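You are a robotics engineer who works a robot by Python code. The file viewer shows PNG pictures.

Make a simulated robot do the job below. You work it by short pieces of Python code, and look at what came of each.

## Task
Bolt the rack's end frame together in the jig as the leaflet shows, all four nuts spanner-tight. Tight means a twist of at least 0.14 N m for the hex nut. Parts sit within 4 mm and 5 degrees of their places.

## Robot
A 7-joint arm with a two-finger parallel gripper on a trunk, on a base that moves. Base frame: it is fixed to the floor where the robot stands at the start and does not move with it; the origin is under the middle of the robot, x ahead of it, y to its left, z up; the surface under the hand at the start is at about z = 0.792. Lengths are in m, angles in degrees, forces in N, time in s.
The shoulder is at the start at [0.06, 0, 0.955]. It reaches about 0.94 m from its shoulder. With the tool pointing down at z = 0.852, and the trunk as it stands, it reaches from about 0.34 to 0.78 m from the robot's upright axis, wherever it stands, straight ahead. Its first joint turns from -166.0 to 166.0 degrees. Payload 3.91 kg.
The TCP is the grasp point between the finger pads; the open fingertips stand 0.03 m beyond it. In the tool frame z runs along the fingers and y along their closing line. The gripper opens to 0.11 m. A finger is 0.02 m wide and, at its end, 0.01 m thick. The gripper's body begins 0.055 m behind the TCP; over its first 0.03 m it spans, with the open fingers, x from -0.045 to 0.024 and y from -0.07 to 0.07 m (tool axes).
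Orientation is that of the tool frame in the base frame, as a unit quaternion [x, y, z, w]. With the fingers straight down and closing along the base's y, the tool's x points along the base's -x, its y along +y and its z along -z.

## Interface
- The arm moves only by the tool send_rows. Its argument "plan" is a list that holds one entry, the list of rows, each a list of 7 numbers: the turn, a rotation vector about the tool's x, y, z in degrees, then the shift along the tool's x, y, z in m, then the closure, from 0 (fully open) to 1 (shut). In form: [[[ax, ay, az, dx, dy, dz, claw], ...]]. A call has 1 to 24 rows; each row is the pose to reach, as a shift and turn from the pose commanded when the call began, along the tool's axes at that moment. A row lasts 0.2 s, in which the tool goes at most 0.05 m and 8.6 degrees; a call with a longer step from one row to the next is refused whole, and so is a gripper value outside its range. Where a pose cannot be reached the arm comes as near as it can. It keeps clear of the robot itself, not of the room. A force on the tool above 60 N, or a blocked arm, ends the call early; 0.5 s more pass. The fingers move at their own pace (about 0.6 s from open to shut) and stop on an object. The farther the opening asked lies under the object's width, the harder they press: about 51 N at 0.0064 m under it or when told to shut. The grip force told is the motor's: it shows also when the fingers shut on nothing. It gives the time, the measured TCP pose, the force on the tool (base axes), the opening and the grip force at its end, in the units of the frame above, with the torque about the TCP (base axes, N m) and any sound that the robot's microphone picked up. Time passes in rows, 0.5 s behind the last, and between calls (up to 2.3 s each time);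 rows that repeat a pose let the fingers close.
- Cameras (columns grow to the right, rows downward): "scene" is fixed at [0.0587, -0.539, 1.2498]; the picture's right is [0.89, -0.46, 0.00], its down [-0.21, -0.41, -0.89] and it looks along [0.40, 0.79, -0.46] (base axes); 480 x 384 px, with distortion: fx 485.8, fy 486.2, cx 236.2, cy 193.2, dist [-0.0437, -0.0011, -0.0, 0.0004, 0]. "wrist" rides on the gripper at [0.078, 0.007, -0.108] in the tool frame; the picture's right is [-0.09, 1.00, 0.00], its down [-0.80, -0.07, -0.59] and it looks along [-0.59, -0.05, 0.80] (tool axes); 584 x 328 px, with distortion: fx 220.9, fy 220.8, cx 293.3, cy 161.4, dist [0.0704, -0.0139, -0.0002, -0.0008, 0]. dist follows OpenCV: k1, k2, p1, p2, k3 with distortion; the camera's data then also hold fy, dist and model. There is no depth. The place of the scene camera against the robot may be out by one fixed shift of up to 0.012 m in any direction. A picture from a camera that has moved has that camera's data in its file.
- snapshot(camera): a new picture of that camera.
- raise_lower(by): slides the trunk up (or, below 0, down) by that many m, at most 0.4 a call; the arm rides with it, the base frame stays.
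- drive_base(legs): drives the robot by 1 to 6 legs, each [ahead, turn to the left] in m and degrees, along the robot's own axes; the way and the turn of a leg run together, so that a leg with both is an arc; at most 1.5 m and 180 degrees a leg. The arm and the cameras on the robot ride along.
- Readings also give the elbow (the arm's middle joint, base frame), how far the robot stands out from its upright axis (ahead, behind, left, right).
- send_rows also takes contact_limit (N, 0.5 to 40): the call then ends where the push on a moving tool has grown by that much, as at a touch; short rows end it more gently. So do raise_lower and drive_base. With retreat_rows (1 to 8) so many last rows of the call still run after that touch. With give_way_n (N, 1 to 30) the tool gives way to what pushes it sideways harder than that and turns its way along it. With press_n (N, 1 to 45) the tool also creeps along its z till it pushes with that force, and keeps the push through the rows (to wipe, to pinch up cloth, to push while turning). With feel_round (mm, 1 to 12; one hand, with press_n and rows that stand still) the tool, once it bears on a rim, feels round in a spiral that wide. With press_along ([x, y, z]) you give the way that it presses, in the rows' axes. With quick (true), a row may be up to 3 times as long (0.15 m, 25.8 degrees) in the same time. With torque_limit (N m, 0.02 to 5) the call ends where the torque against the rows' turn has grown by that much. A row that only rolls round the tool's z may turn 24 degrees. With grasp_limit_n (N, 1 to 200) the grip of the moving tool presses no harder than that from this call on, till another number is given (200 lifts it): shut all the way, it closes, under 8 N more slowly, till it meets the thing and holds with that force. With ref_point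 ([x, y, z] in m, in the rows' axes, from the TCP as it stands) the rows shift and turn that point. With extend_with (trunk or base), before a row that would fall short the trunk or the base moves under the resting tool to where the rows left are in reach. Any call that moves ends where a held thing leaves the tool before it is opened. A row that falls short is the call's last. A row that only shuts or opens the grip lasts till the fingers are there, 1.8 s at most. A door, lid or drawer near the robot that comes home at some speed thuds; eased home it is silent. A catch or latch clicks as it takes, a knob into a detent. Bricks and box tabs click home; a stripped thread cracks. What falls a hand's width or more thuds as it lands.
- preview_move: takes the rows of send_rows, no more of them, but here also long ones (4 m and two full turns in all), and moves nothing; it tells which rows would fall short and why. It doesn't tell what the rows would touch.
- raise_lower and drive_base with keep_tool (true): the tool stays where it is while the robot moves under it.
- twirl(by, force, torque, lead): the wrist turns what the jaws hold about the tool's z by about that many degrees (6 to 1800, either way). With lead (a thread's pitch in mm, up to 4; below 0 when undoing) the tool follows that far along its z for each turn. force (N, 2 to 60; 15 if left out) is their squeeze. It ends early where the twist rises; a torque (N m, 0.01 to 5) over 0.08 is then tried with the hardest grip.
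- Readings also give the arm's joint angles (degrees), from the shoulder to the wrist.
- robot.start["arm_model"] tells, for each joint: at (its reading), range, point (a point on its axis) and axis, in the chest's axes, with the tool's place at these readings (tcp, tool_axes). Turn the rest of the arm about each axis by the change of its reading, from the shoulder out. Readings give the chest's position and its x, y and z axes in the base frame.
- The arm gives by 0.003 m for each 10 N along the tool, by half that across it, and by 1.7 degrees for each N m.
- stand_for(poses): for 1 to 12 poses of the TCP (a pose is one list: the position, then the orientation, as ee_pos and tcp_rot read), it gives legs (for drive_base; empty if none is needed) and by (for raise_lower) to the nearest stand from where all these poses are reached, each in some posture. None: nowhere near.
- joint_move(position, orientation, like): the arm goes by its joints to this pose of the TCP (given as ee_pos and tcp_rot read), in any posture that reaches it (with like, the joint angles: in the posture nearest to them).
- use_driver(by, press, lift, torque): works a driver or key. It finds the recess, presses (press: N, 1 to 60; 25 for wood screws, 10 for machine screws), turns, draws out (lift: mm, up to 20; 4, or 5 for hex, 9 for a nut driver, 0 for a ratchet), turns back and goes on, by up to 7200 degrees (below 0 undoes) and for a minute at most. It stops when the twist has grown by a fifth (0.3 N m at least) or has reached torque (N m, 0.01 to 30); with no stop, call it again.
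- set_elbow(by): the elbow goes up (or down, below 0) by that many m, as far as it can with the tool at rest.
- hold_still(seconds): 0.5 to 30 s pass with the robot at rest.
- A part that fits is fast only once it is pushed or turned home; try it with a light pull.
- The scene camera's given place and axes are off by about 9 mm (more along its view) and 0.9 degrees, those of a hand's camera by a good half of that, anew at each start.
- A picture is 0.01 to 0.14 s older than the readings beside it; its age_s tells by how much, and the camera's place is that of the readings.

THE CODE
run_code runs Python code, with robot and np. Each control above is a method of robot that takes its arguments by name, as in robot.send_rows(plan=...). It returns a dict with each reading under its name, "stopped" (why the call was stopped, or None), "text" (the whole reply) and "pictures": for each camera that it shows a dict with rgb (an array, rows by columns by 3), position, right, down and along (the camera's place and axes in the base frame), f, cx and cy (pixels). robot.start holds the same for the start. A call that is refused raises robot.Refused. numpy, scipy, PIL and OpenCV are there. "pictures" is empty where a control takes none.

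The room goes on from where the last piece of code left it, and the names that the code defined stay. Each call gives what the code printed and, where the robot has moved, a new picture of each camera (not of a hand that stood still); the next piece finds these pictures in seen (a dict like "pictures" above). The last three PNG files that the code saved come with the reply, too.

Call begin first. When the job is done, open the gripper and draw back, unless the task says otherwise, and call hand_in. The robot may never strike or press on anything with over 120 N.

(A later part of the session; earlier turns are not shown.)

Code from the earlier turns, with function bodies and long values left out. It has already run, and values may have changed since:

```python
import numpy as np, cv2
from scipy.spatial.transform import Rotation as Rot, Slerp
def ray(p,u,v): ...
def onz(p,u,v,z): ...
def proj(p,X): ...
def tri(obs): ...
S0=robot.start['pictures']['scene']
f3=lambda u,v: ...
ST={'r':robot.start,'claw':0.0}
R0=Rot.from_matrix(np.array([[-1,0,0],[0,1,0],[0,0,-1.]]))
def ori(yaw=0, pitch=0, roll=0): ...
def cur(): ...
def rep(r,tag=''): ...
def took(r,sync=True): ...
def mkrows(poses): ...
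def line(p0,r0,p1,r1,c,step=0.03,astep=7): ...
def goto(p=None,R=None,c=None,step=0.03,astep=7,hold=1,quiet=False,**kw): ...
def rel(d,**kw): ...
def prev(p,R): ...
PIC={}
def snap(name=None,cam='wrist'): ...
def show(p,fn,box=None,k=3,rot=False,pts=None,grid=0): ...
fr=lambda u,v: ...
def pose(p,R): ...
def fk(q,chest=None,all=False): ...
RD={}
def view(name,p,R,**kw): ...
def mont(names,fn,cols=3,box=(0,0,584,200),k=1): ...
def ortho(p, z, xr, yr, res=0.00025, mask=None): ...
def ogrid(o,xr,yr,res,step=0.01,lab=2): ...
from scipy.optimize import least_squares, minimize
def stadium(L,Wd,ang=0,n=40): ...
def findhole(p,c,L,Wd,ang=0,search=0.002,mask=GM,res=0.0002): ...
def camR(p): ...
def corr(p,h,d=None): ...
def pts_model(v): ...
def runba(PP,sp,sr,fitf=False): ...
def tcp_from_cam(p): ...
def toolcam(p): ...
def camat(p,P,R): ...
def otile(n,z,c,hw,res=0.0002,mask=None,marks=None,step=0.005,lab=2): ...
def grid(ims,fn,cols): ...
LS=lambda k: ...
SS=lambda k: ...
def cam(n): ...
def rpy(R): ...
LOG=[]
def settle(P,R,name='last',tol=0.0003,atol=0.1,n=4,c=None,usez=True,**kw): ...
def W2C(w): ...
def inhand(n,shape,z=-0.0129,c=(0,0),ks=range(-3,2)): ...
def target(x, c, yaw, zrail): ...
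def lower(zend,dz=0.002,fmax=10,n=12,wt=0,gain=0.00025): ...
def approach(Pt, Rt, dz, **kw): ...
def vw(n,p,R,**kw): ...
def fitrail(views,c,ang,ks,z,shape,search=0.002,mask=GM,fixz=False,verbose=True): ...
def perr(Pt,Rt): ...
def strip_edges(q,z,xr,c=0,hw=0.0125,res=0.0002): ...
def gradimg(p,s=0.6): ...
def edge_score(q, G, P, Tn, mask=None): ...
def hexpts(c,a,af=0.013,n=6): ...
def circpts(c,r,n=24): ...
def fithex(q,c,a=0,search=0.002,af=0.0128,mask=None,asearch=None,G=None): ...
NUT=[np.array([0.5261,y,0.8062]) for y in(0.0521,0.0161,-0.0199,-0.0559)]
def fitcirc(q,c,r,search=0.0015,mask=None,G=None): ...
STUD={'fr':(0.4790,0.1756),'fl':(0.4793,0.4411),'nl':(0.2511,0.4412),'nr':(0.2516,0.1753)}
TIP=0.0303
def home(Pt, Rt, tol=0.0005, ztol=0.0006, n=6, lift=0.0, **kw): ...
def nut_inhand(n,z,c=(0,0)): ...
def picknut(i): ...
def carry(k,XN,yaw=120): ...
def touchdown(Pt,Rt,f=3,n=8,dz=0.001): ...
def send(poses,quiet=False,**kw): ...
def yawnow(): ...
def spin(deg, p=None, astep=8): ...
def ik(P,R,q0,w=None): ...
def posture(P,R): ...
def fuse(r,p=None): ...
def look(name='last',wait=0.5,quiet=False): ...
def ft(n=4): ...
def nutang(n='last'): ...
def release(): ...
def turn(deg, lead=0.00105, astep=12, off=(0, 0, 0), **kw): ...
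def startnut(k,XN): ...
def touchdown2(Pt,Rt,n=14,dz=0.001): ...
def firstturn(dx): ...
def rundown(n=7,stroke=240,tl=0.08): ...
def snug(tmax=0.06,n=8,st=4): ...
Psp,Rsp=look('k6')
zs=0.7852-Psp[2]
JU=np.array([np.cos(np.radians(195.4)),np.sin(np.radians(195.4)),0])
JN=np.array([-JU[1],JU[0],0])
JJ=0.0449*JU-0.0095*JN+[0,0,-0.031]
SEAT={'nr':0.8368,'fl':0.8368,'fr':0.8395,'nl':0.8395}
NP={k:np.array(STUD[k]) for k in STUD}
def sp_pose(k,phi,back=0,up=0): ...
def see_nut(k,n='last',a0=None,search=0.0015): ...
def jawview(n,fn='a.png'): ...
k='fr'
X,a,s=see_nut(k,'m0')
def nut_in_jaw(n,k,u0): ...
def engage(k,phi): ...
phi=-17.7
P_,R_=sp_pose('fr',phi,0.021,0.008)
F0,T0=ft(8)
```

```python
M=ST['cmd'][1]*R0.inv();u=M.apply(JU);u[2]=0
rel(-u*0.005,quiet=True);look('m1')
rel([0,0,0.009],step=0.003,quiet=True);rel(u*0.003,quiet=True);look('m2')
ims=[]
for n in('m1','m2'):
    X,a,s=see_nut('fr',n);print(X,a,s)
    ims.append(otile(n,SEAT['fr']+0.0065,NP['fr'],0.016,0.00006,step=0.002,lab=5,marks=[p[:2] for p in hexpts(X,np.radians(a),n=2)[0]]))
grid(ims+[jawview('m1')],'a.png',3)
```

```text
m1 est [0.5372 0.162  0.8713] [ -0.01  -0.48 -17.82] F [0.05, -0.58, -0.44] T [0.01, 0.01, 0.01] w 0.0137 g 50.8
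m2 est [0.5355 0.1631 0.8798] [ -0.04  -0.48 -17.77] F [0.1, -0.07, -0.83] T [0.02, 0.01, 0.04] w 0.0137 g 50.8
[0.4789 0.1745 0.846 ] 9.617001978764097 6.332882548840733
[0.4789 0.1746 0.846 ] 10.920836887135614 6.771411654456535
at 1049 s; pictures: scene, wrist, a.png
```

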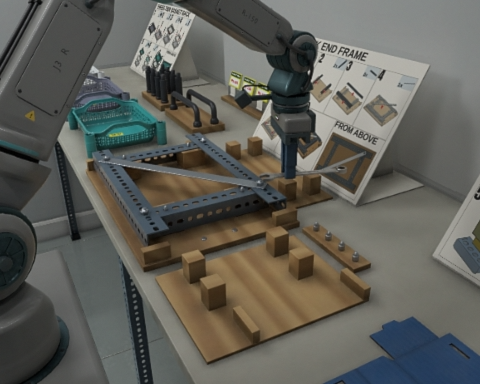

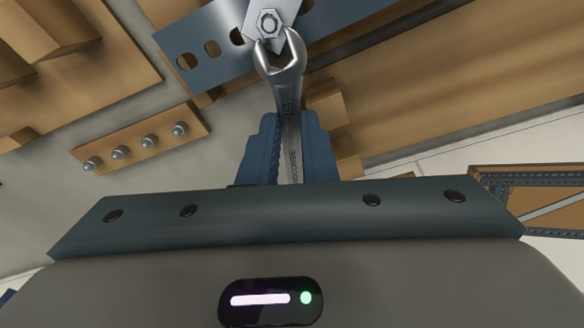

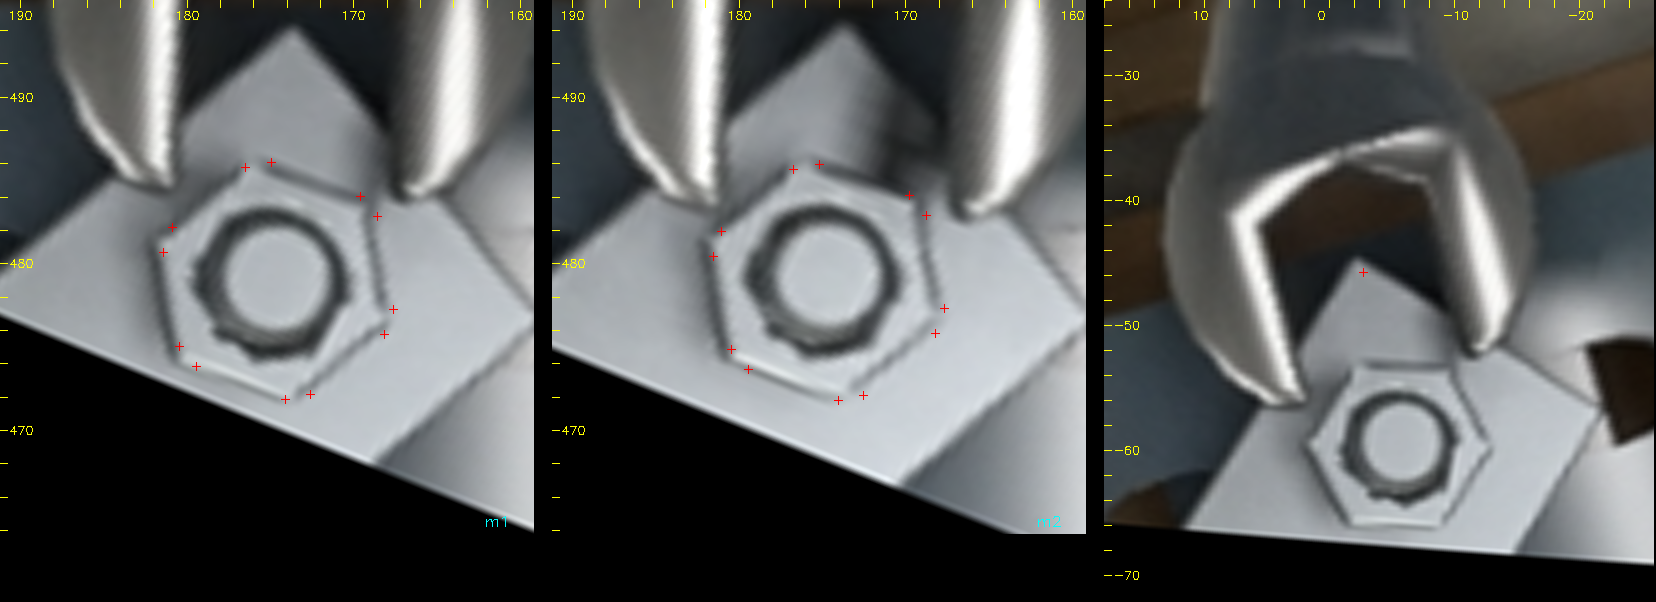

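```python
def state(k,Pe,u,n,tag=''):
    look(quiet=True);e=ST['est'][0]-Pe;F=np.array(ST['r']['mean force'])-F0
    sj=nut_in_jaw('last',k,0)
    print(tag,'back %.1f lat %.1f up %.1f'%(-e@u*1e3,e@n*1e3,e[2]*1e3),'yaw',rpy(ST['est'][1])[2],'seen',np.round(np.array(sj[:2])*1e3,2),'Fu %.1f Fn %.1f Fz %.1f'%(F@u,F@n,F[2]),ST['r']['ft_torque'])
    return e,F,sj
def drop_on(k,phi,nmax=30):
    Pe,R_=sp_pose(k,phi,0,0);M=R_*R0.inv();u=M.apply(JU);n=M.apply(JN);u[2]=0;n[2]=0
    P_,_=sp_pose(k,phi,0.001,0.0085);goto(P_,R_,step=0.004,astep=4,quiet=True)
    e,F,sj=state(k,Pe,u,n)
    for i in range(nmax):
        if e[2]<0.0005:return True
        d=np.zeros(3)
        if e[2]>0.0042:   # above or on the nut's top: steer by the picture
            d+=n*np.clip(sj[1]*0.7,-0.0008,0.0008)+u*np.clip((sj[0]-0.001)*0.4,-0.0006,0.0006)
        else:
            d+=np.r_[np.clip(F[:2]*0.00015,-0.0006,0.0006)*(np.abs(F[:2])>1),0]
        if F[2]<2.2:d[2]=-min(0.0012 if F[2]<1 else 0.0005,e[2]+0.0002)
        elif F[2]>4.5:d[2]=0.0005
        rel(d,quiet=True);e,F,sj=state(k,Pe,u,n)
    return False
NP['fr']=np.array([0.4792,0.1749])
print(drop_on('fr',-5.1,16))
grid([jawview('last'),show(snap(cam='scene'),'a.png',box=(235,145,335,205),k=8)],'a.png',2)
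```

```text
back -0.9 lat -0.7 up 8.0 yaw -4.91 seen [-0.55  0.17] Fu -0.1 Fn 0.1 Fz -0.2 [0.0, 0.08, 0.0]
 back 0.0 lat 0.5 up 6.3 yaw -4.91 seen [ 0.35 -0.26] Fu 0.4 Fn 0.3 Fz 0.1 [-0.01, 0.03, 0.01]
 back -0.2 lat -1.4 up 5.7 yaw -4.92 seen [0.3  1.43] Fu -0.1 Fn -0.2 Fz -0.2 [-0.02, 0.01, -0.01]
 back 0.1 lat -0.5 up 3.9 yaw -4.99 seen [0.51 0.06] Fu -0.3 Fn 0.0 Fz 1.0 [-0.03, 0.04, 0.04]
 back -0.4 lat 0.1 up 3.1 yaw -4.92 seen [-0.07 -0.33] Fu -0.3 Fn -0.1 Fz 0.0 [0.04, 0.02, -0.02]
 back 0.2 lat 0.0 up 1.8 yaw -4.9 seen [-0.05 -0.27] Fu -0.4 Fn -0.3 Fz 0.3 [-0.02, -0.02, 0.02]
 back 0.2 lat -0.4 up 1.1 yaw -4.93 seen [ 0.19 -0.04] Fu -0.3 Fn 0.2 Fz -0.4 [0.0, -0.02, 0.04]
 back 0.2 lat -0.8 up -0.5 yaw -4.88 seen [ 0.29 -0.1 ] Fu -0.4 Fn 0.2 Fz -0.3 [-0.05, 0.03, 0.0]
True
at 1058 s; pictures: scene, wrist, a.png
```

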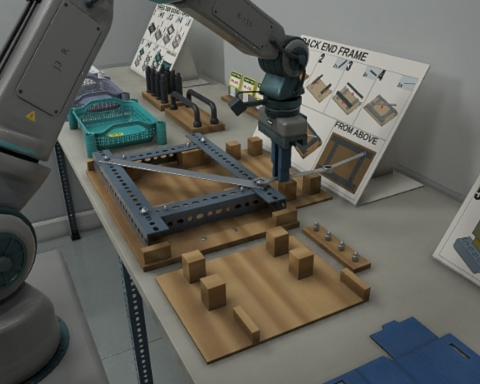

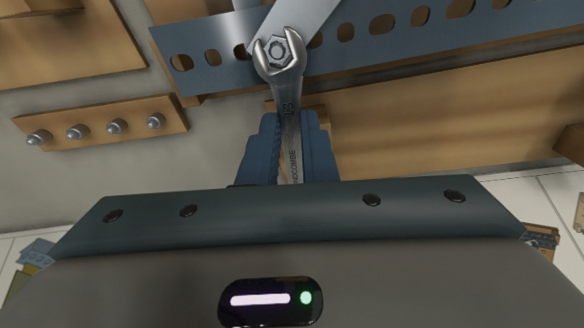

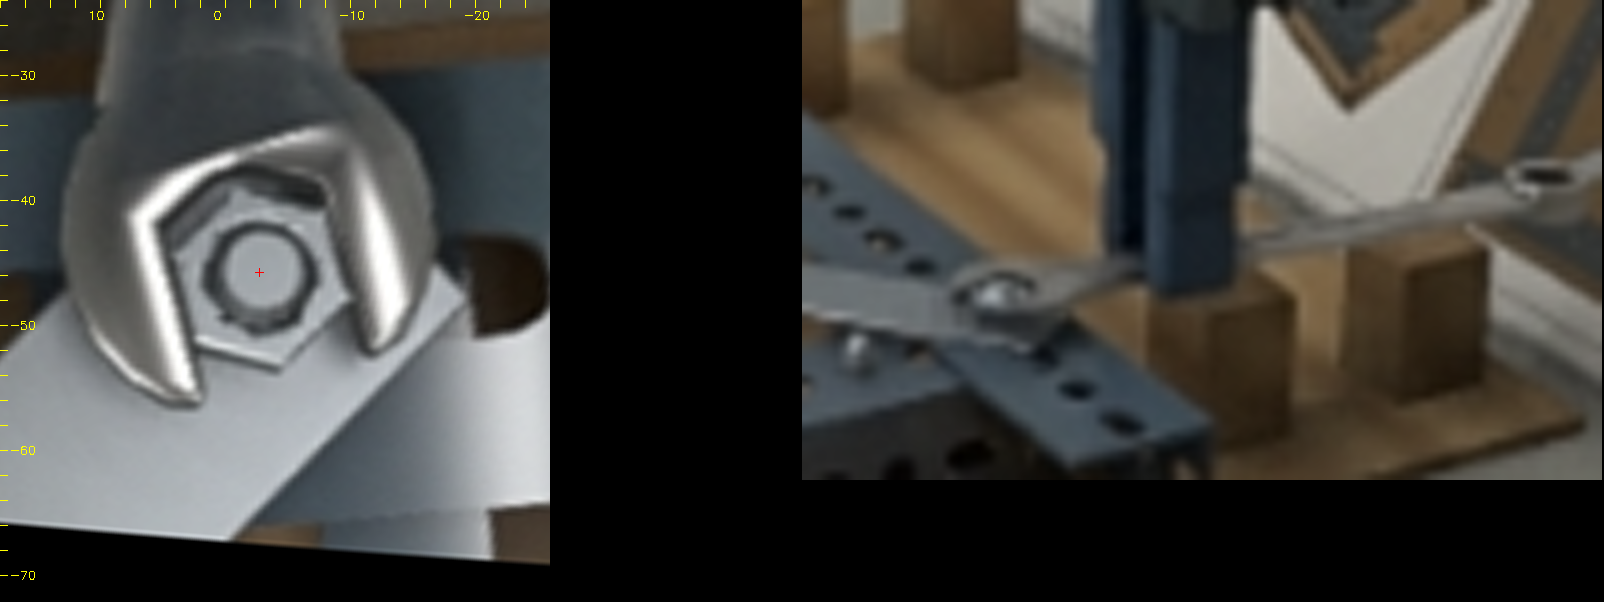

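```python
def twist(k,n=6):
    F,T=ft(n);look(quiet=True);P_,R_=ST['est'];rr=P_[:2]-NP[k]
    tau=T[2]+rr[0]*F[1]-rr[1]*F[0]
    q=camat(PIC['last'],[0,0,0],R0);X,a,s=fithex(q,JJ+[0,0,0.0052],np.radians(15.4),search=0.0012)
    print('yaw %.1f tau %.3f'%(rpy(R_)[2],tau),'F',np.round(F-F0,1),'T',np.round(T,2),'z %.4f'%P_[2],'nut in jaw u %.1f n %.1f ang %.1f'%((X-JJ)@JU*1e3,(X-JJ)@JN*1e3,a-15.4),'w',ST['r']['gripper_width'])
    return tau,F-F0
def swing(k,deg,F=None):
    p0,r0=ST['cmd']
    if F is not None: p0=p0+np.r_[np.clip(F[:2]*0.00008,-0.0004,0.0004),np.clip(F[2]*0.00015,-0.0004,0.0004)]
    off=R0.inv().apply(JJ);c=p0+r0.apply(off);n=int(np.ceil(abs(deg)/2));ps=[]
    for i in range(1,n+1):
        R=Rot.from_euler('z',-deg*i/n,degrees=True)*r0;ps.append((c-R.apply(off),R,1.0))
    return send(ps,quiet=True)
tau,F=twist('fr')
for i in range(10):
    r=swing('fr',5,F);tau,F=twist('fr',4)
    if tau>0.13 or r['stopped']:break
grid([jawview('last'),show(snap(cam='scene'),'a.png',box=(235,145,335,225),k=8)],'a.png',2)
```

```text
yaw -4.9 tau 0.003 F [ 0.1 -0.4 -0.1] T [-0.01  0.02  0.02] z 0.8718 nut in jaw u 0.2 n -0.5 ang -1.2 w 0.0137
yaw -9.9 tau 0.006 F [-0.2  1.  -0.8] T [ 0.02  0.02 -0.04] z 0.8720 nut in jaw u 0.5 n -0.5 ang 2.0 w 0.0137
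yaw -14.8 tau 0.020 F [-0.6 -2.4 -0. ] T [-0.05  0.04  0.14] z 0.8715 nut in jaw u 0.6 n -0.6 ang 2.1 w 0.0137
yaw -19.7 tau 0.025 F [ 0.2 -2.2  0.8] T [-0.05  0.04  0.12] z 0.8712 nut in jaw u 0.9 n 0.2 ang 5.2 w 0.0137
yaw -24.7 tau -0.009 F [-0.2 -2.4  0.3] T [-0.04  0.06  0.1 ] z 0.8710 nut in jaw u 0.6 n -0.3 ang 2.5 w 0.0137
yaw -29.8 tau 0.040 F [ 0.2 -0.2 -0.4] T [ 0.02 -0.    0.04] z 0.8715 nut in jaw u 0.4 n -0.5 ang 1.9 w 0.0137
yaw -35.1 tau 0.022 F [-0.7 -0.1 -1.8] T [-0.01 -0.02  0.05] z 0.8723 nut in jaw u 0.7 n -0.4 ang 2.5 w 0.0137
yaw -40.1 tau 0.051 F [-0.3 -0.2  1.3] T [0.06 0.05 0.07] z 0.8706 nut in jaw u 0.8 n -0.3 ang 0.6 w 0.0137
yaw -45.3 tau 0.036 F [1.4 0.9 0.4] T [ 0.02 -0.02 -0.04] z 0.8707 nut in jaw u 0.7 n 0.3 ang 4.3 w 0.0137
yaw -49.9 tau 0.033 F [-2.   0.6 -2. ] T [-0.02 -0.01  0.08] z 0.8707 nut in jaw u 0.9 n 0.4 ang 4.2 w 0.0137
yaw -55.1 tau 0.010 F [ 1.6 -1.  -0.5] T [-0.02 -0.07 -0.02] z 0.8717 nut in jaw u -0.5 n -0.2 ang 2.0 w 0.0137
at 1096 s; pictures: scene, wrist, a.png
```

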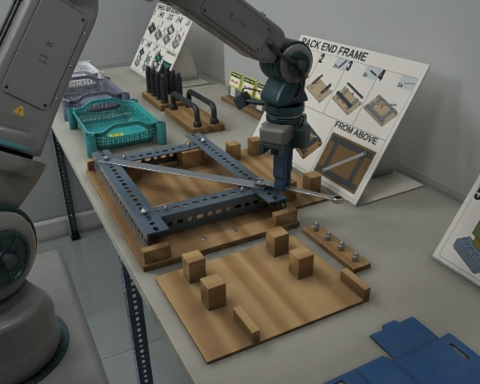

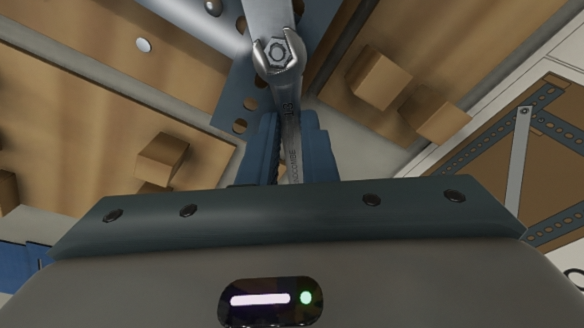

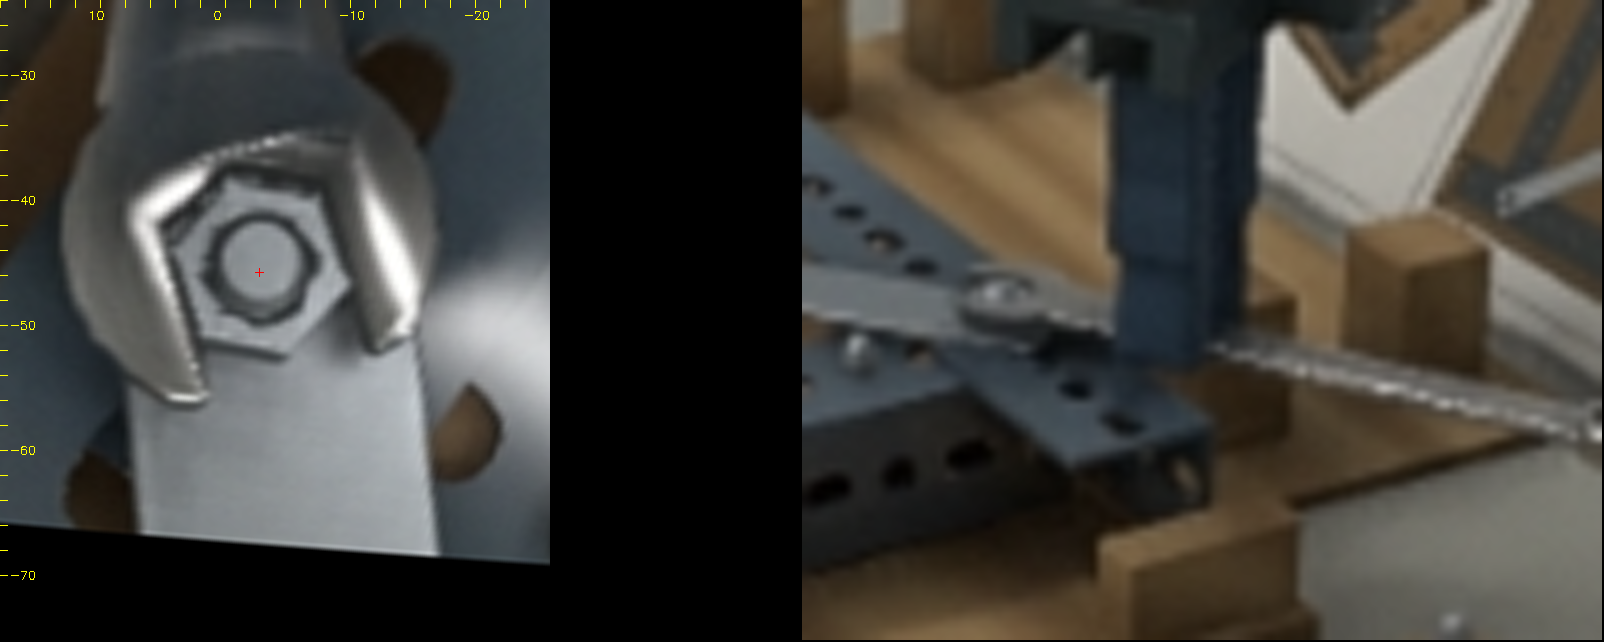

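```python
for i in range(13):
    r=swing('fr',5,F);tau,F=twist('fr',4)
    if tau>0.13 or r['stopped']:break
print(ST['r']['joint angles'])
grid([jawview('last'),show(snap(cam='scene'),'a.png',box=(215,145,315,235),k=8)],'a.png',2)
```

```text
yaw -60.0 tau 0.009 F [-1.4 -0.9 -1.1] T [-0.06  0.03  0.09] z 0.8717 nut in jaw u -0.2 n -0.2 ang 2.1 w 0.0137
yaw -65.1 tau 0.077 F [ 0.6 -0.4  1.4] T [0.06 0.03 0.06] z 0.8719 nut in jaw u -0.3 n -0.1 ang 2.2 w 0.0137
yaw -70.2 tau 0.060 F [-0.4  1.9 -1.7] T [ 0.   -0.02  0.04] z 0.8720 nut in jaw u 0.5 n -0.1 ang 2.9 w 0.0137
yaw -75.4 tau 0.120 F [ 3.1 -0.5  1.3] T [ 0.03 -0.03 -0.  ] z 0.8713 nut in jaw u 0.4 n -0.1 ang 3.3 w 0.0137
yaw -80.2 tau 0.144 F [ 0.4 -3.6  0.8] T [-0.03  0.02  0.17] z 0.8713 nut in jaw u 0.3 n 0.5 ang 5.2 w 0.0137
[-40.1, 31.9, -33.4, 100.7, 20.3, 53.7, 78.6]
at 1113 s; pictures: scene, wrist, a.png
```

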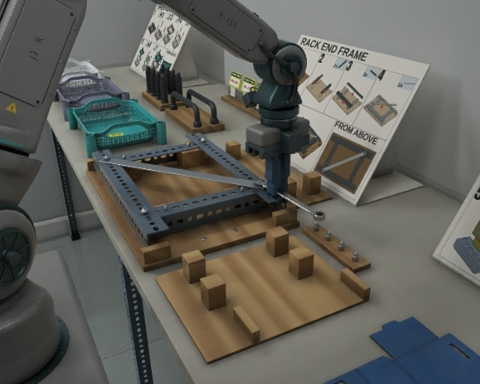

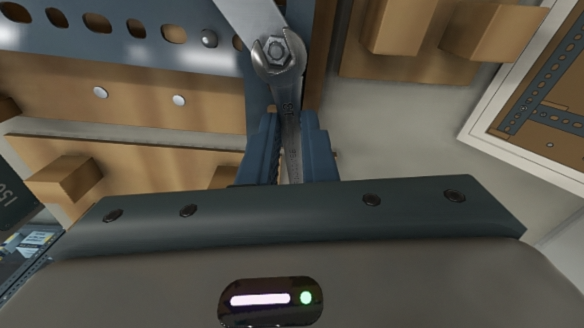

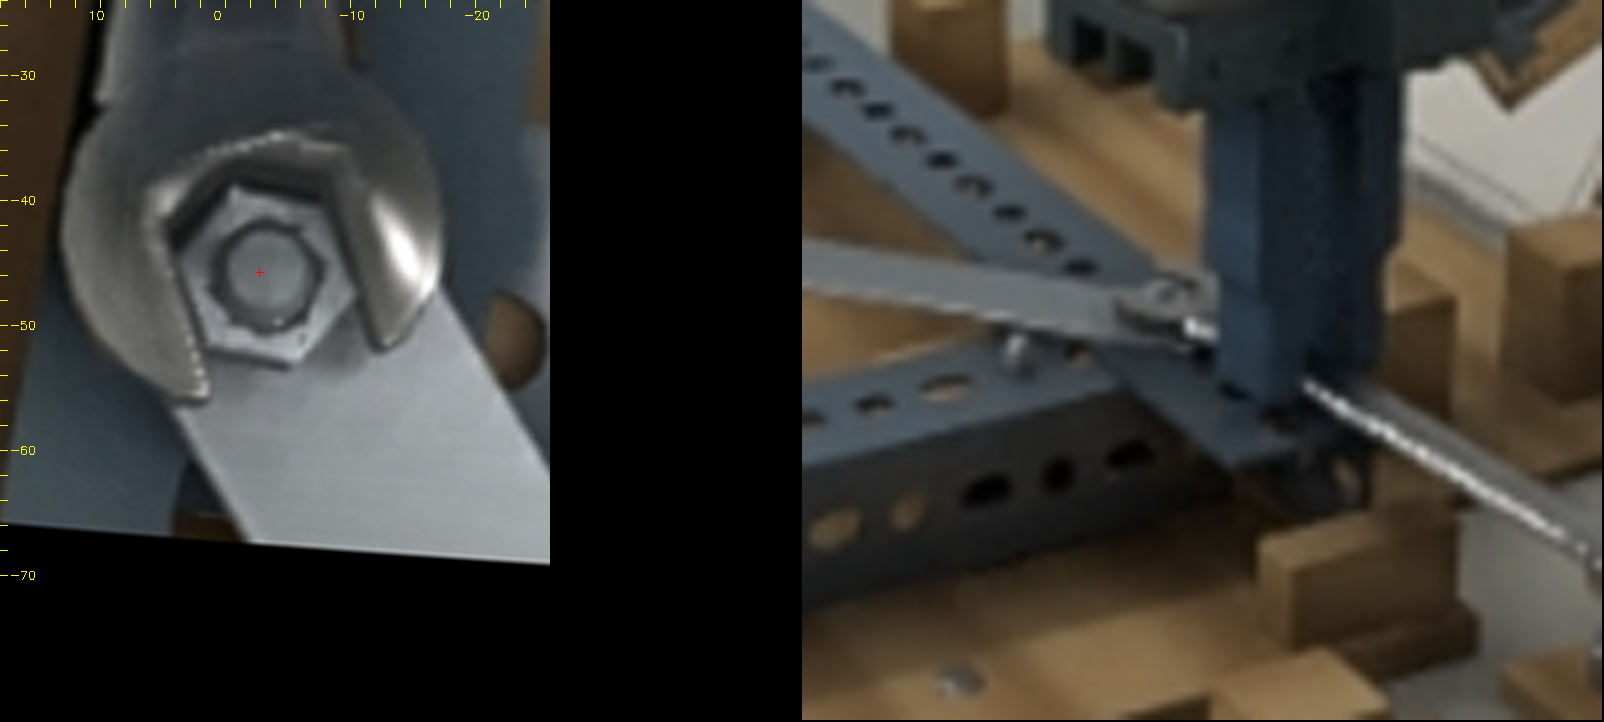

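```python
for i in range(10):
    r=swing('fr',3,F);tau,F=twist('fr',6)
    if tau>0.195 or r['stopped']:break
print(ST['r']['text'])
```

```text
yaw -82.9 tau 0.173 F [-0.8 -0.9 -1.8] T [-0.07 -0.01  0.22] z 0.8712 nut in jaw u 0.4 n 0.6 ang 4.3 w 0.0137
yaw -86.2 tau 0.135 F [ 0.5  0.3 -1.7] T [-0.03 -0.05  0.11] z 0.8713 nut in jaw u 0.4 n 0.1 ang 2.4 w 0.0137
yaw -89.0 tau 0.158 F [-0.5 -0.3  0.5] T [0.06 0.05 0.19] z 0.8716 nut in jaw u 0.4 n 0.2 ang 2.0 w 0.0137
yaw -92.1 tau 0.181 F [-0.6  2.3 -1.8] T [0.02 0.04 0.2 ] z 0.8715 nut in jaw u 0.5 n 0.3 ang 4.4 w 0.0137
yaw -95.2 tau 0.128 F [-2.4 -0.4 -1.8] T [-0.07  0.01  0.24] z 0.8716 nut in jaw u 0.5 n 0.4 ang 5.4 w 0.0137
yaw -98.4 tau 0.187 F [-0.5 -2.4  0.4] T [-0.03  0.06  0.2 ] z 0.8712 nut in jaw u 0.3 n 0.4 ang 5.3 w 0.0137
yaw -101.2 tau 0.110 F [ 0.2 -1.5  0.8] T [ 0.01 -0.    0.1 ] z 0.8714 nut in jaw u 0.1 n 0.3 ang 8.3 w 0.0137
yaw -104.2 tau 0.175 F [-1.4 -1.6  0.5] T [-0.04 -0.04  0.23] z 0.8705 nut in jaw u 0.0 n 0.5 ang 4.8 w 0.0137
yaw -107.2 tau 0.264 F [ 2.5  2.  -1.8] T [ 0.02 -0.06  0.17] z 0.8716 nut in jaw u 0.0 n 0.3 ang 2.5 w 0.0137
time_s: 1152.3
ee_pos: [0.4695, 0.1305, 0.8714]
tcp_rot: [0.804, 0.594, -0.004, 0.001]
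ft_force: [2.8, 0.9, -0.9]
mean force: [2.47, 2.19, -2.45]
ft_torque: [0.06, 0.01, 0.1]
gripper_width: 0.0137
grip_force: 51.1
joint angles: [-47.0, 31.4, -41.4, 104.9, 25.1, 53.5, 101.5]
elbow: [0.1698, 0.1449, 1.2565]
trunk travel left (down, up): [-0.393, 0.217]
robot x, y, heading: [-0.0619, -0.0025, -0.2]
stands out: [0.591, 0.25, 0.258, 0.258]
chest position: [-0.0605, -0.0002, 0.9491]
chest axes: [[1.0, -0.0002, -0.0004], [0.0002, 1.0, -0.0004], [0.0004, 0.0004, 1.0]]
at 1152 s; pictures: scene, wrist
```

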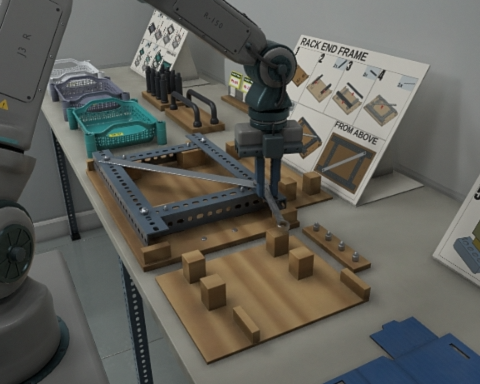

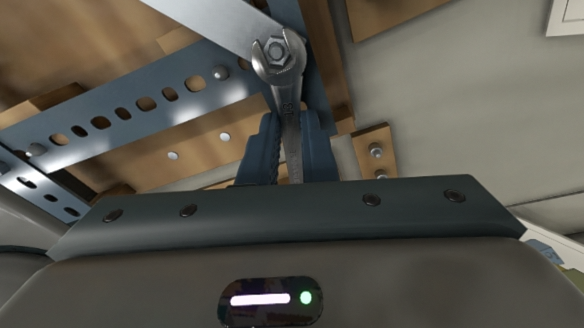

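```python
def jaw_off(k,F):
    swing(k,-3,F);tau,F=twist(k,2)
    for i in range(5):
        rel([*np.clip(F[:2]*0.00012,-0.0005,0.0005),0.002],quiet=True);look(quiet=True);F=np.array(ST['r']['mean force'])-F0
        print(np.round(F,1),end=' ')
        if F[2]<-4: print('caught');return False
    rel([0,0,0.004],quiet=True);look('off_'+k,quiet=True)
    X,a,s=see_nut(k,'off_'+k);print('\nnut',k,X,a,s)
    rel([0,0,0.035],step=0.012,quiet=True);return True
def survey(k,phi):
    P_,R_=sp_pose(k,phi,0.011,0.05);goto(P_,R_,step=0.02,astep=5,quiet=True)
    out=[]
    for up,b in((0.02,0.011),(0.011,0.012)):
        P_,R_=sp_pose(k,phi,b,up);goto(P_,R_,step=0.008,quiet=True);look('sv',quiet=True)
        X,a,s=see_nut(k,'sv');print(X,round(a,1),round(s,1));out.append((X,a))
    grid([otile('sv',SEAT[k]+0.0065,NP[k],0.016,0.00006,step=0.002,lab=5,marks=[p[:2] for p in hexpts(X,np.radians(a),n=2)[0]]),jawview('sv')],'a.png',2)
    return out
if jaw_off('fr',F):
    spin(85,astep=5)
    o=survey('fl',-20)
```

```text
yaw -104.0 tau 0.027 F [ 0.7 -0.3 -0.2] T [ 0.02  0.   -0.  ] z 0.8700 nut in jaw u 0.6 n 0.4 ang -0.5 w 0.0137
[ 0.2  0.  -0.2] [-1.4  0.2 -0.2] [ 0.   0.2 -0.2] [ 0.1  0.1 -0.4] [ 0.1 -0.2 -0.3] 
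nut fr [0.4789 0.1749 0.846 ] -24.099583182279343 4.88733527383516
[0.4797 0.4413 0.8433] -3.8 7.9
[0.4794 0.4412 0.8433] -5.2 7.5
at 1173 s; pictures: scene, wrist, a.png
```

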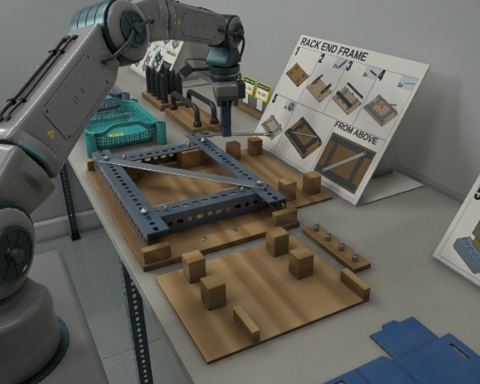

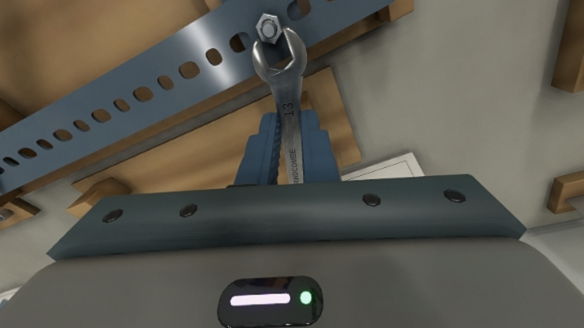

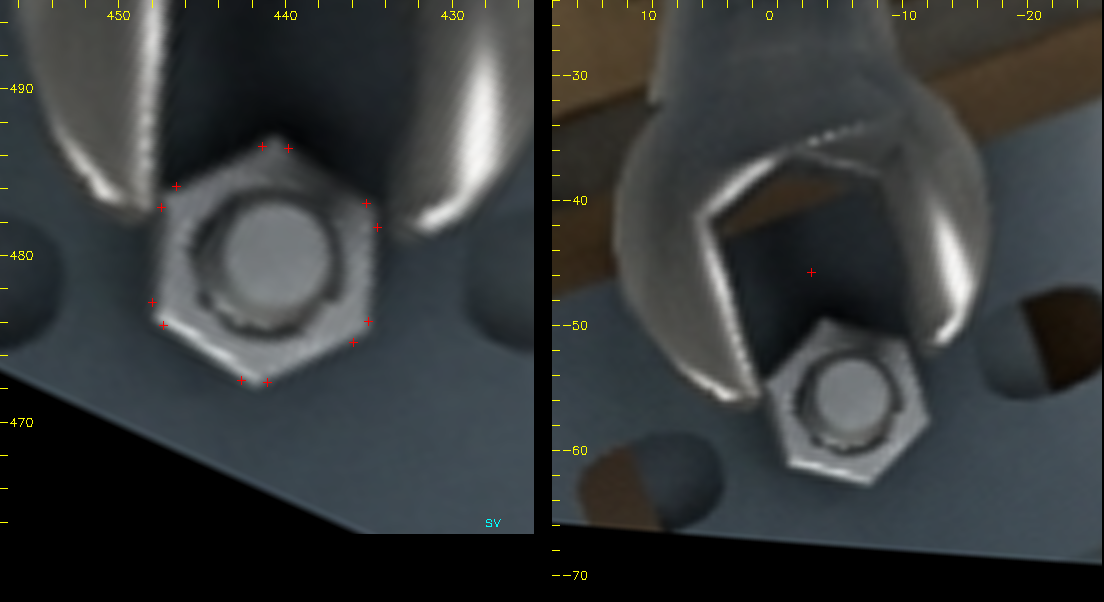

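```python
def tighten(k,maxdeg=105,goal=0.2,fast=40):
    tau,F=twist(k,2);tot=0;hist=[]
    while tot<maxdeg:
        d=10 if tot<fast and tau<0.08 else (5 if tau<0.13 else 3)
        r=swing(k,d,F);tot+=d;print(tot,end=' ');tau,F=twist(k,3 if d==10 else 5);hist.append((tot,tau))
        if r['stopped']:print(r['stopped']);break
        if tau>0.27 or (len(hist)>2 and np.mean(sorted([h[1] for h in hist[-3:]])[1:])>goal):break
    return F,hist
NP['fl']=np.array([0.4795,0.4413])
ok=drop_on('fl',-19.9,18);print(ok)
grid([jawview('last')],'a.png',1)
if ok:
    F,hfl=tighten('fl',100)
    grid([jawview('last')],'b.png',1)
```

```text
back -0.7 lat -1.5 up 7.3 yaw -20.16 seen [-0.91  1.87] Fu 0.3 Fn -0.0 Fz -0.4 [0.01, 0.0, 0.0]
 back 1.0 lat 0.1 up 6.1 yaw -20.2 seen [0.66 0.45] Fu 0.0 Fn 0.0 Fz -0.3 [0.01, 0.02, -0.03]
 back 0.4 lat 0.1 up 5.0 yaw -20.14 seen [ 0.42 -0.11] Fu -0.1 Fn -0.0 Fz 0.4 [0.02, 0.02, -0.01]
 back 0.4 lat -0.2 up 2.6 yaw -20.11 seen [0.64 0.03] Fu -0.4 Fn -0.4 Fz -0.1 [0.04, 0.02, -0.01]
 back -0.1 lat 0.3 up 1.7 yaw -20.06 seen [-0.13  0.1 ] Fu -0.4 Fn 1.4 Fz -0.0 [-0.05, -0.01, 0.06]
 back -0.2 lat -0.1 up 1.4 yaw -19.83 seen [-0.    0.03] Fu -1.1 Fn 2.7 Fz 0.8 [-0.07, 0.03, 0.11]
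 back -0.0 lat 0.2 up 0.6 yaw -19.92 seen [-0.27  0.11] Fu -2.3 Fn 1.7 Fz 1.3 [-0.05, -0.02, 0.03]
 back -0.3 lat 0.5 up 0.3 yaw -20.08 seen [-0.28  0.09] Fu -3.4 Fn 0.1 Fz 0.5 [-0.03, -0.04, -0.04]
True
yaw -20.1 tau 0.014 F [3.  0.1 0.5] T [ 0.02 -0.06 -0.03] z 0.8697 nut in jaw u -0.1 n -0.1 ang 0.2 w 0.0137
10 yaw -30.1 tau 0.028 F [2.2 1.5 1. ] T [ 0.06 -0.01 -0.07] z 0.8698 nut in jaw u -0.2 n -0.2 ang 2.1 w 0.0137
20 yaw -40.0 tau 0.037 F [ 0.6  1.5 -0.9] T [ 0.02 -0.01 -0.03] z 0.8690 nut in jaw u -0.1 n 0.0 ang 5.0 w 0.0137
30 yaw -49.9 tau 0.031 F [-1.2  0.8 -1.5] T [-0.05  0.    0.05] z 0.8696 nut in jaw u -0.0 n 0.1 ang 4.2 w 0.0137
40 yaw -60.1 tau 0.074 F [1.7 2.4 1.4] T [ 0.14  0.02 -0.05] z 0.8684 nut in jaw u 0.0 n 0.2 ang 3.8 w 0.0137
45 yaw -64.9 tau 0.023 F [ 1.1  1.1 -1.1] T [-0.01 -0.03 -0.04] z 0.8689 nut in jaw u 0.1 n 0.2 ang 3.1 w 0.0137
50 yaw -69.9 tau 0.046 F [ 0.6 -2.3 -1.1] T [-0.09 -0.03  0.07] z 0.8692 nut in jaw u -0.3 n 0.3 ang 3.8 w 0.0137
55 yaw -74.6 tau 0.196 F [-0.9  2.9  3.2] T [0.03 0.05 0.19] z 0.8690 nut in jaw u -0.1 n 0.5 ang 6.3 w 0.0137
58 yaw -77.7 tau 0.173 F [-1.2  2.8  1.6] T [ 0.04 -0.01  0.19] z 0.8693 nut in jaw u 0.2 n 0.3 ang 2.3 w 0.0137
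61 yaw -80.5 tau 0.130 F [-2.   1.3  1.5] T [-0.02  0.    0.21] z 0.8700 nut in jaw u 0.3 n 0.3 ang 1.6 w 0.0137
66 yaw -83.8 tau 1.409 F [5.4 2.3 2.6] T [ 0.06 -0.2   1.14] z 0.8697 nut in jaw u 0.4 n 0.8 ang 0.1 w 0.0143
at 1221 s; pictures: scene, wrist, a.png, b.png
```

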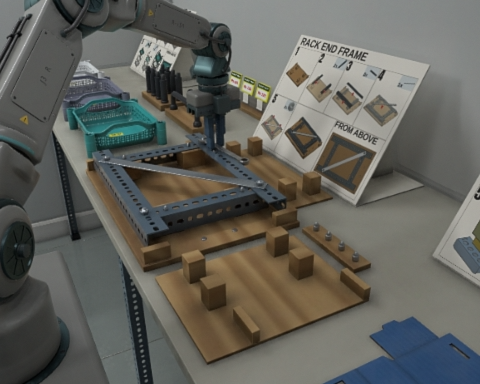

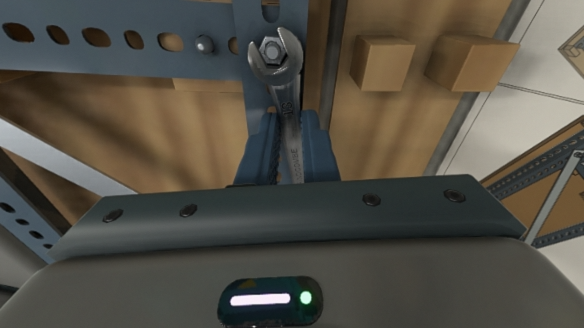

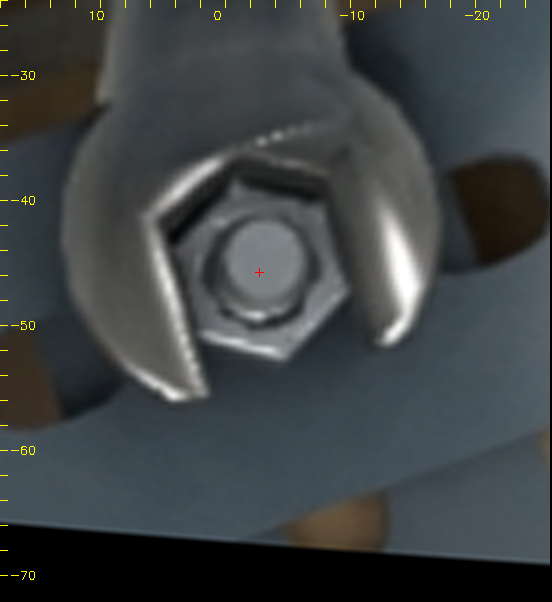

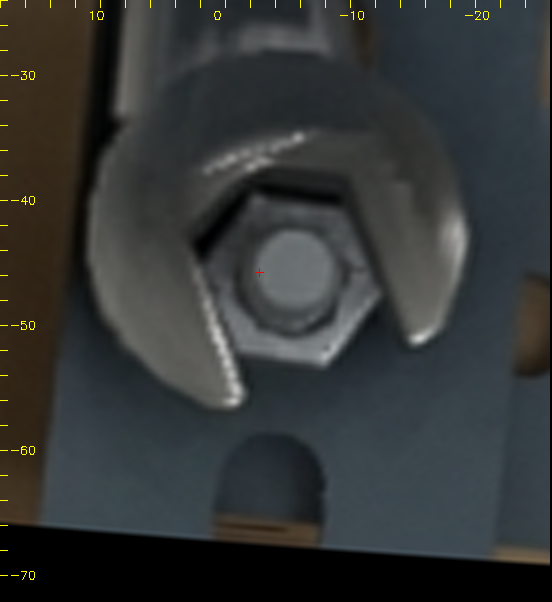

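```python
PIC['jam']=PIC['last'];RD['jam']=RD['last'];SJ=snap(cam='scene')
print([ (l[0]['time_s'],k,l[0][k]) for l in LOG for k in l[0] if 'sound' in k or 'heard' in k])
print(ST['r']['text'])
r=swing('fl',-3);print(r['text']);tau,F=twist('fl',3)
r=swing('fl',-2.5);tau,F=twist('fl',3)
SK=snap(cam='scene')
grid([show(SJ,'a.png',box=(185,110,265,180),k=10),show(SK,'a.png',box=(185,110,265,180),k=10)],'a.png',2)
grid([jawview('jam'),jawview('last')],'b.png',2)
```

```text
[]
time_s: 1221.5
ee_pos: [0.4902, 0.3961, 0.8694]
tcp_rot: [0.668, 0.744, 0.0, 0.006]
ft_force: [4.2, 2.2, 2.1]
mean force: [5.32, 1.84, 1.63]
ft_torque: [0.04, -0.21, 1.11]
gripper_width: 0.0143
grip_force: 51.3
joint angles: [-56.2, 48.8, -31.6, 69.5, 24.5, 68.0, 108.3]
elbow: [0.1855, 0.2427, 1.1719]
trunk travel left (down, up): [-0.393, 0.217]
robot x, y, heading: [-0.0619, -0.0025, -0.2]
stands out: [0.609, 0.25, 0.5, 0.258]
chest position: [-0.0612, 0.0002, 0.9471]
chest axes: [[1.0, -0.0002, -0.0004], [0.0002, 1.0, -0.0003], [0.0004, 0.0003, 1.0]]
time_s: 1222.1
ee_pos: [0.4905, 0.396, 0.8693]
tcp_rot: [0.657, 0.754, -0.003, 0.003]
ft_force: [-1.0, -0.1, 0.7]
ft_torque: [-0.12, -0.09, 0.49]
gripper_width: 0.0138
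grip_force: 51.6
joint angles: [-55.6, 49.1, -31.0, 68.8, 24.3, 68.8, 106.8]
elbow: [0.1895, 0.2438, 1.1703]
joints allow a turn about the tool's z of: [80.0, -320.0]
trunk travel left (down, up): [-0.393, 0.217]
robot x, y, heading: [-0.062, -0.0025, -0.2]
stands out: [0.61, 0.25, 0.499, 0.258]
chest position: [-0.0616, 0.0001, 0.9471]
chest axes: [[1.0, 0.0, 0.0], [0.0, 1.0, -0.0002], [0.0, 0.0002, 1.0]]
yaw -82.0 tau 0.455 F [-0.1 -1.1  1.3] T [-0.07 -0.03  0.47] z 0.8696 nut in jaw u 1.2 n 0.7 ang 4.9 w 0.0136
yaw -80.5 tau 0.015 F [-0.7 -0.1  0.3] T [-0.02  0.04  0.05] z 0.8694 nut in jaw u 1.4 n 0.1 ang 4.0 w 0.0135
at 1227 s; pictures: scene, wrist, a.png, b.png
```

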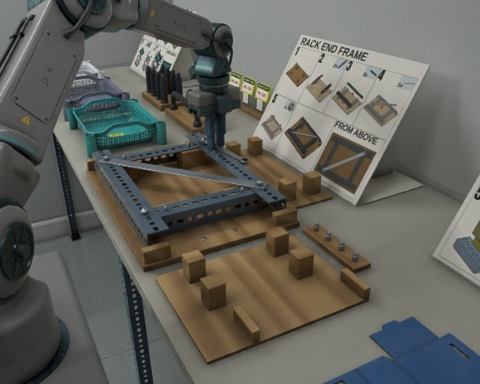

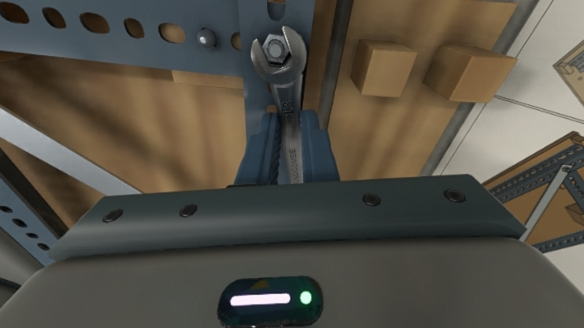

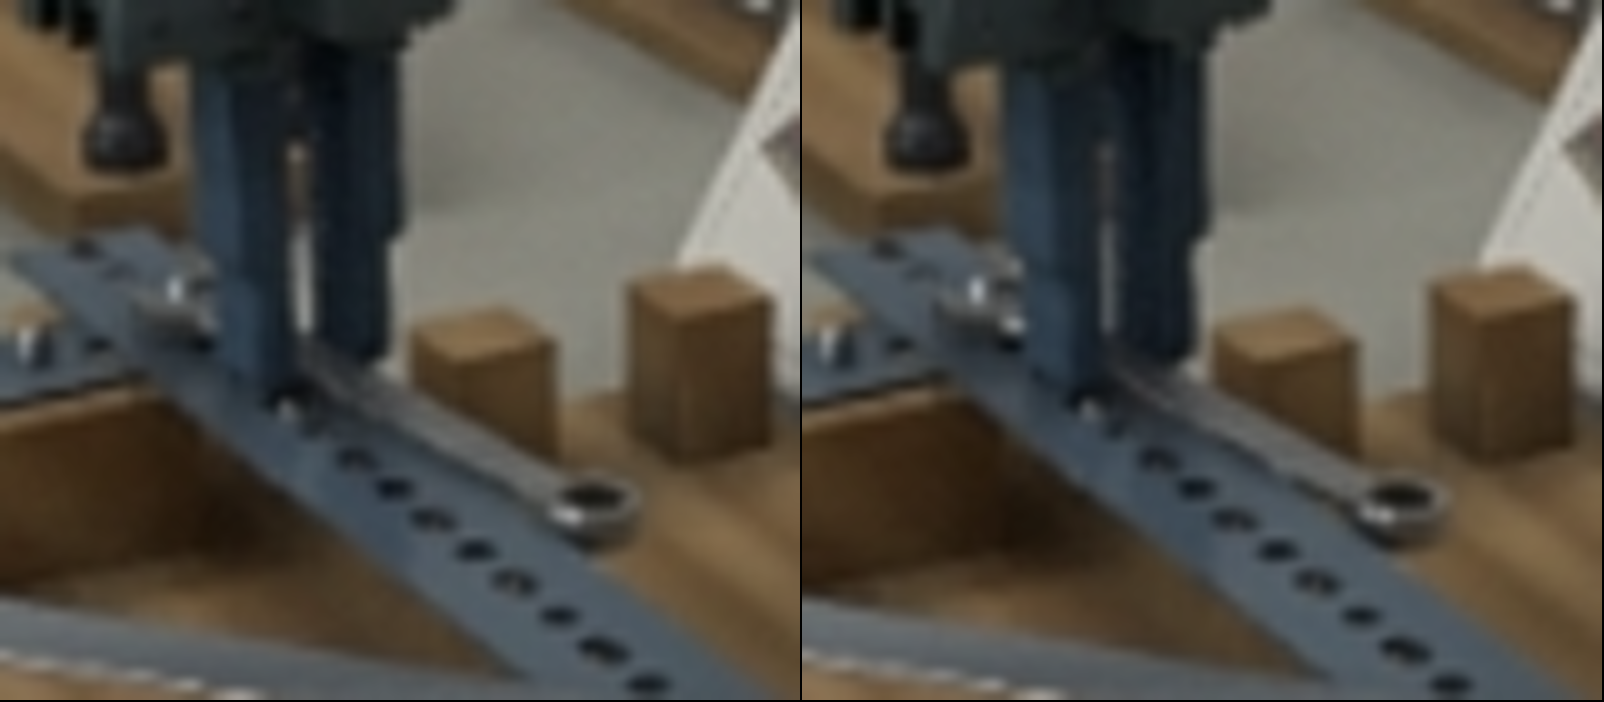

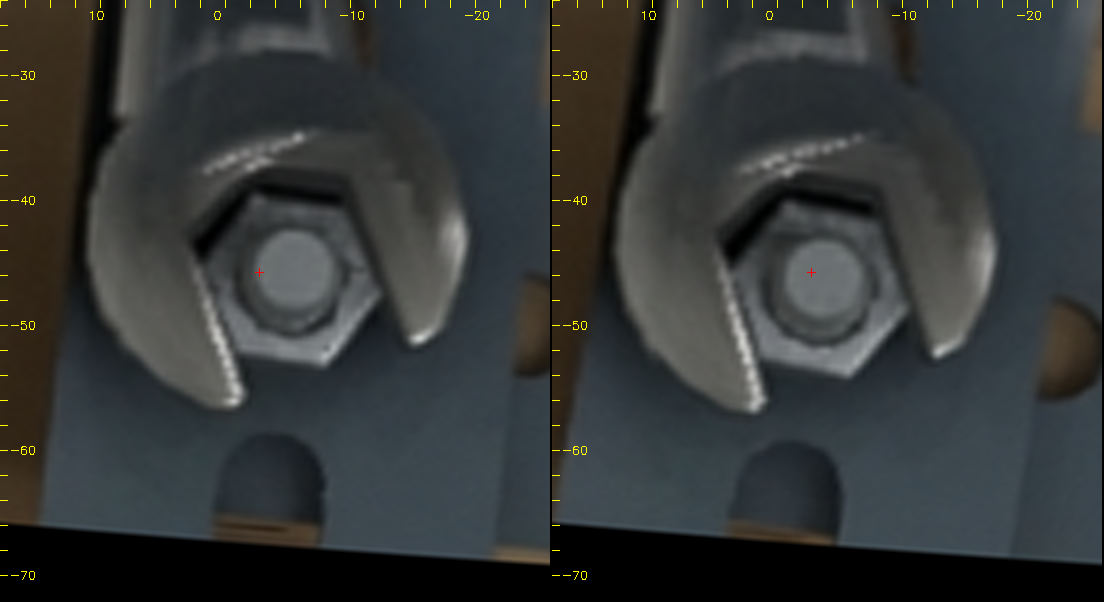

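```python
swing('fl',-1.0);tau,F=twist('fl',2)
for i in range(6):
    rel([*np.clip(F[:2]*0.00012,-0.0005,0.0005),0.002],quiet=True);look(quiet=True);F=np.array(ST['r']['mean force'])-F0
    print(np.round(F,1),end=' ')
    if F[2]<-4: raise RuntimeError('caught')
rel([0,0,0.03],step=0.01,quiet=True)
cal=[((602,1000),(0.230,-0.1094,0.808)),((1220,772),(0.5812,-0.1094,0.808)),((949,668),NUT[0]),((987,697),NUT[1]),((1024,727),NUT[2]),((1068,758),NUT[3]),((503,762),(0.2416,0.0333,0.843)),((889,654),(0.4696,0.0333,0.843)),((557,839),(0.2416,-0.0369,0.843)),((964,713),(0.4696,-0.0369,0.843)),((497,619),(0.29,0.1753,0.841)),((727,563),(0.4424,0.1753,0.841)),((565,431),(0.4424,0.4413,0.841)),((373,466),(0.29,0.4413,0.841))]
m=least_squares(lambda h:np.r_[(proj(corr(S0,h),[c[1] for c in cal])-[f3(*c[0]) for c in cal]).ravel()/0.5,h[:3]/0.01,h[3:]/0.015],np.zeros(6),x_scale=0.01);HS=m.x;print(HS,m.fun[:-6].std()*0.5)
RING=np.array([0.1056,0.0003,0.789-0.8107])
goto([0.50,0.30,0.92],ori(-80,0.5),quiet=True)
goto([0.40,0.05,0.90],ori(-30,0.5),quiet=True);P_,R_=look('dr');S1=snap(cam='scene');q=corr(S1,HS);M=R_*R0.inv()
pts=[P_+M.apply(RING+[0,0,-d]) for d in(0,0.005,0.01,0.015)]+[P_+M.apply(JJ+[0,0,0.0055]),P_+M.apply([0,0,-TIP])]
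uv=proj(q,pts);print(uv);c=uv.mean(0)
show(S1,'a.png',box=(c[0]-80,c[1]-50,c[0]+50,c[1]+40),k=11,pts=uv,grid=10)
```

```text
yaw -79.3 tau 0.018 F [-0.4 -0.5  0.1] T [-0.02  0.02  0.05] z 0.8688 nut in jaw u 0.6 n 0.1 ang 1.8 w 0.0135
[-0.2 -0.6 -0.5] [ 0.  0. -0.] [ 0.2  0.  -0.3] [ 0.4 -0.1  0.2] [ 0.   0.  -0.1] [-0.  -0.1 -0.4] [ 0.0056  0.0054 -0.0051  0.0108 -0.0009  0.0132] 0.5970856010420815
dr est [0.3961 0.0513 0.8983] [ -0.18  -0.35 -30.01] F [-0.07, 0.14, -0.66] T [0.0, 0.04, 0.02] w 0.0135 g 50.8
[[319.1021 204.6517]
 [318.9172 207.4054]
 [318.7332 210.1431]
 [318.5499 212.8648]
 [224.4321 207.1314]
 [252.9643 209.0938]]
at 1242 s; pictures: scene, wrist, a.png
```

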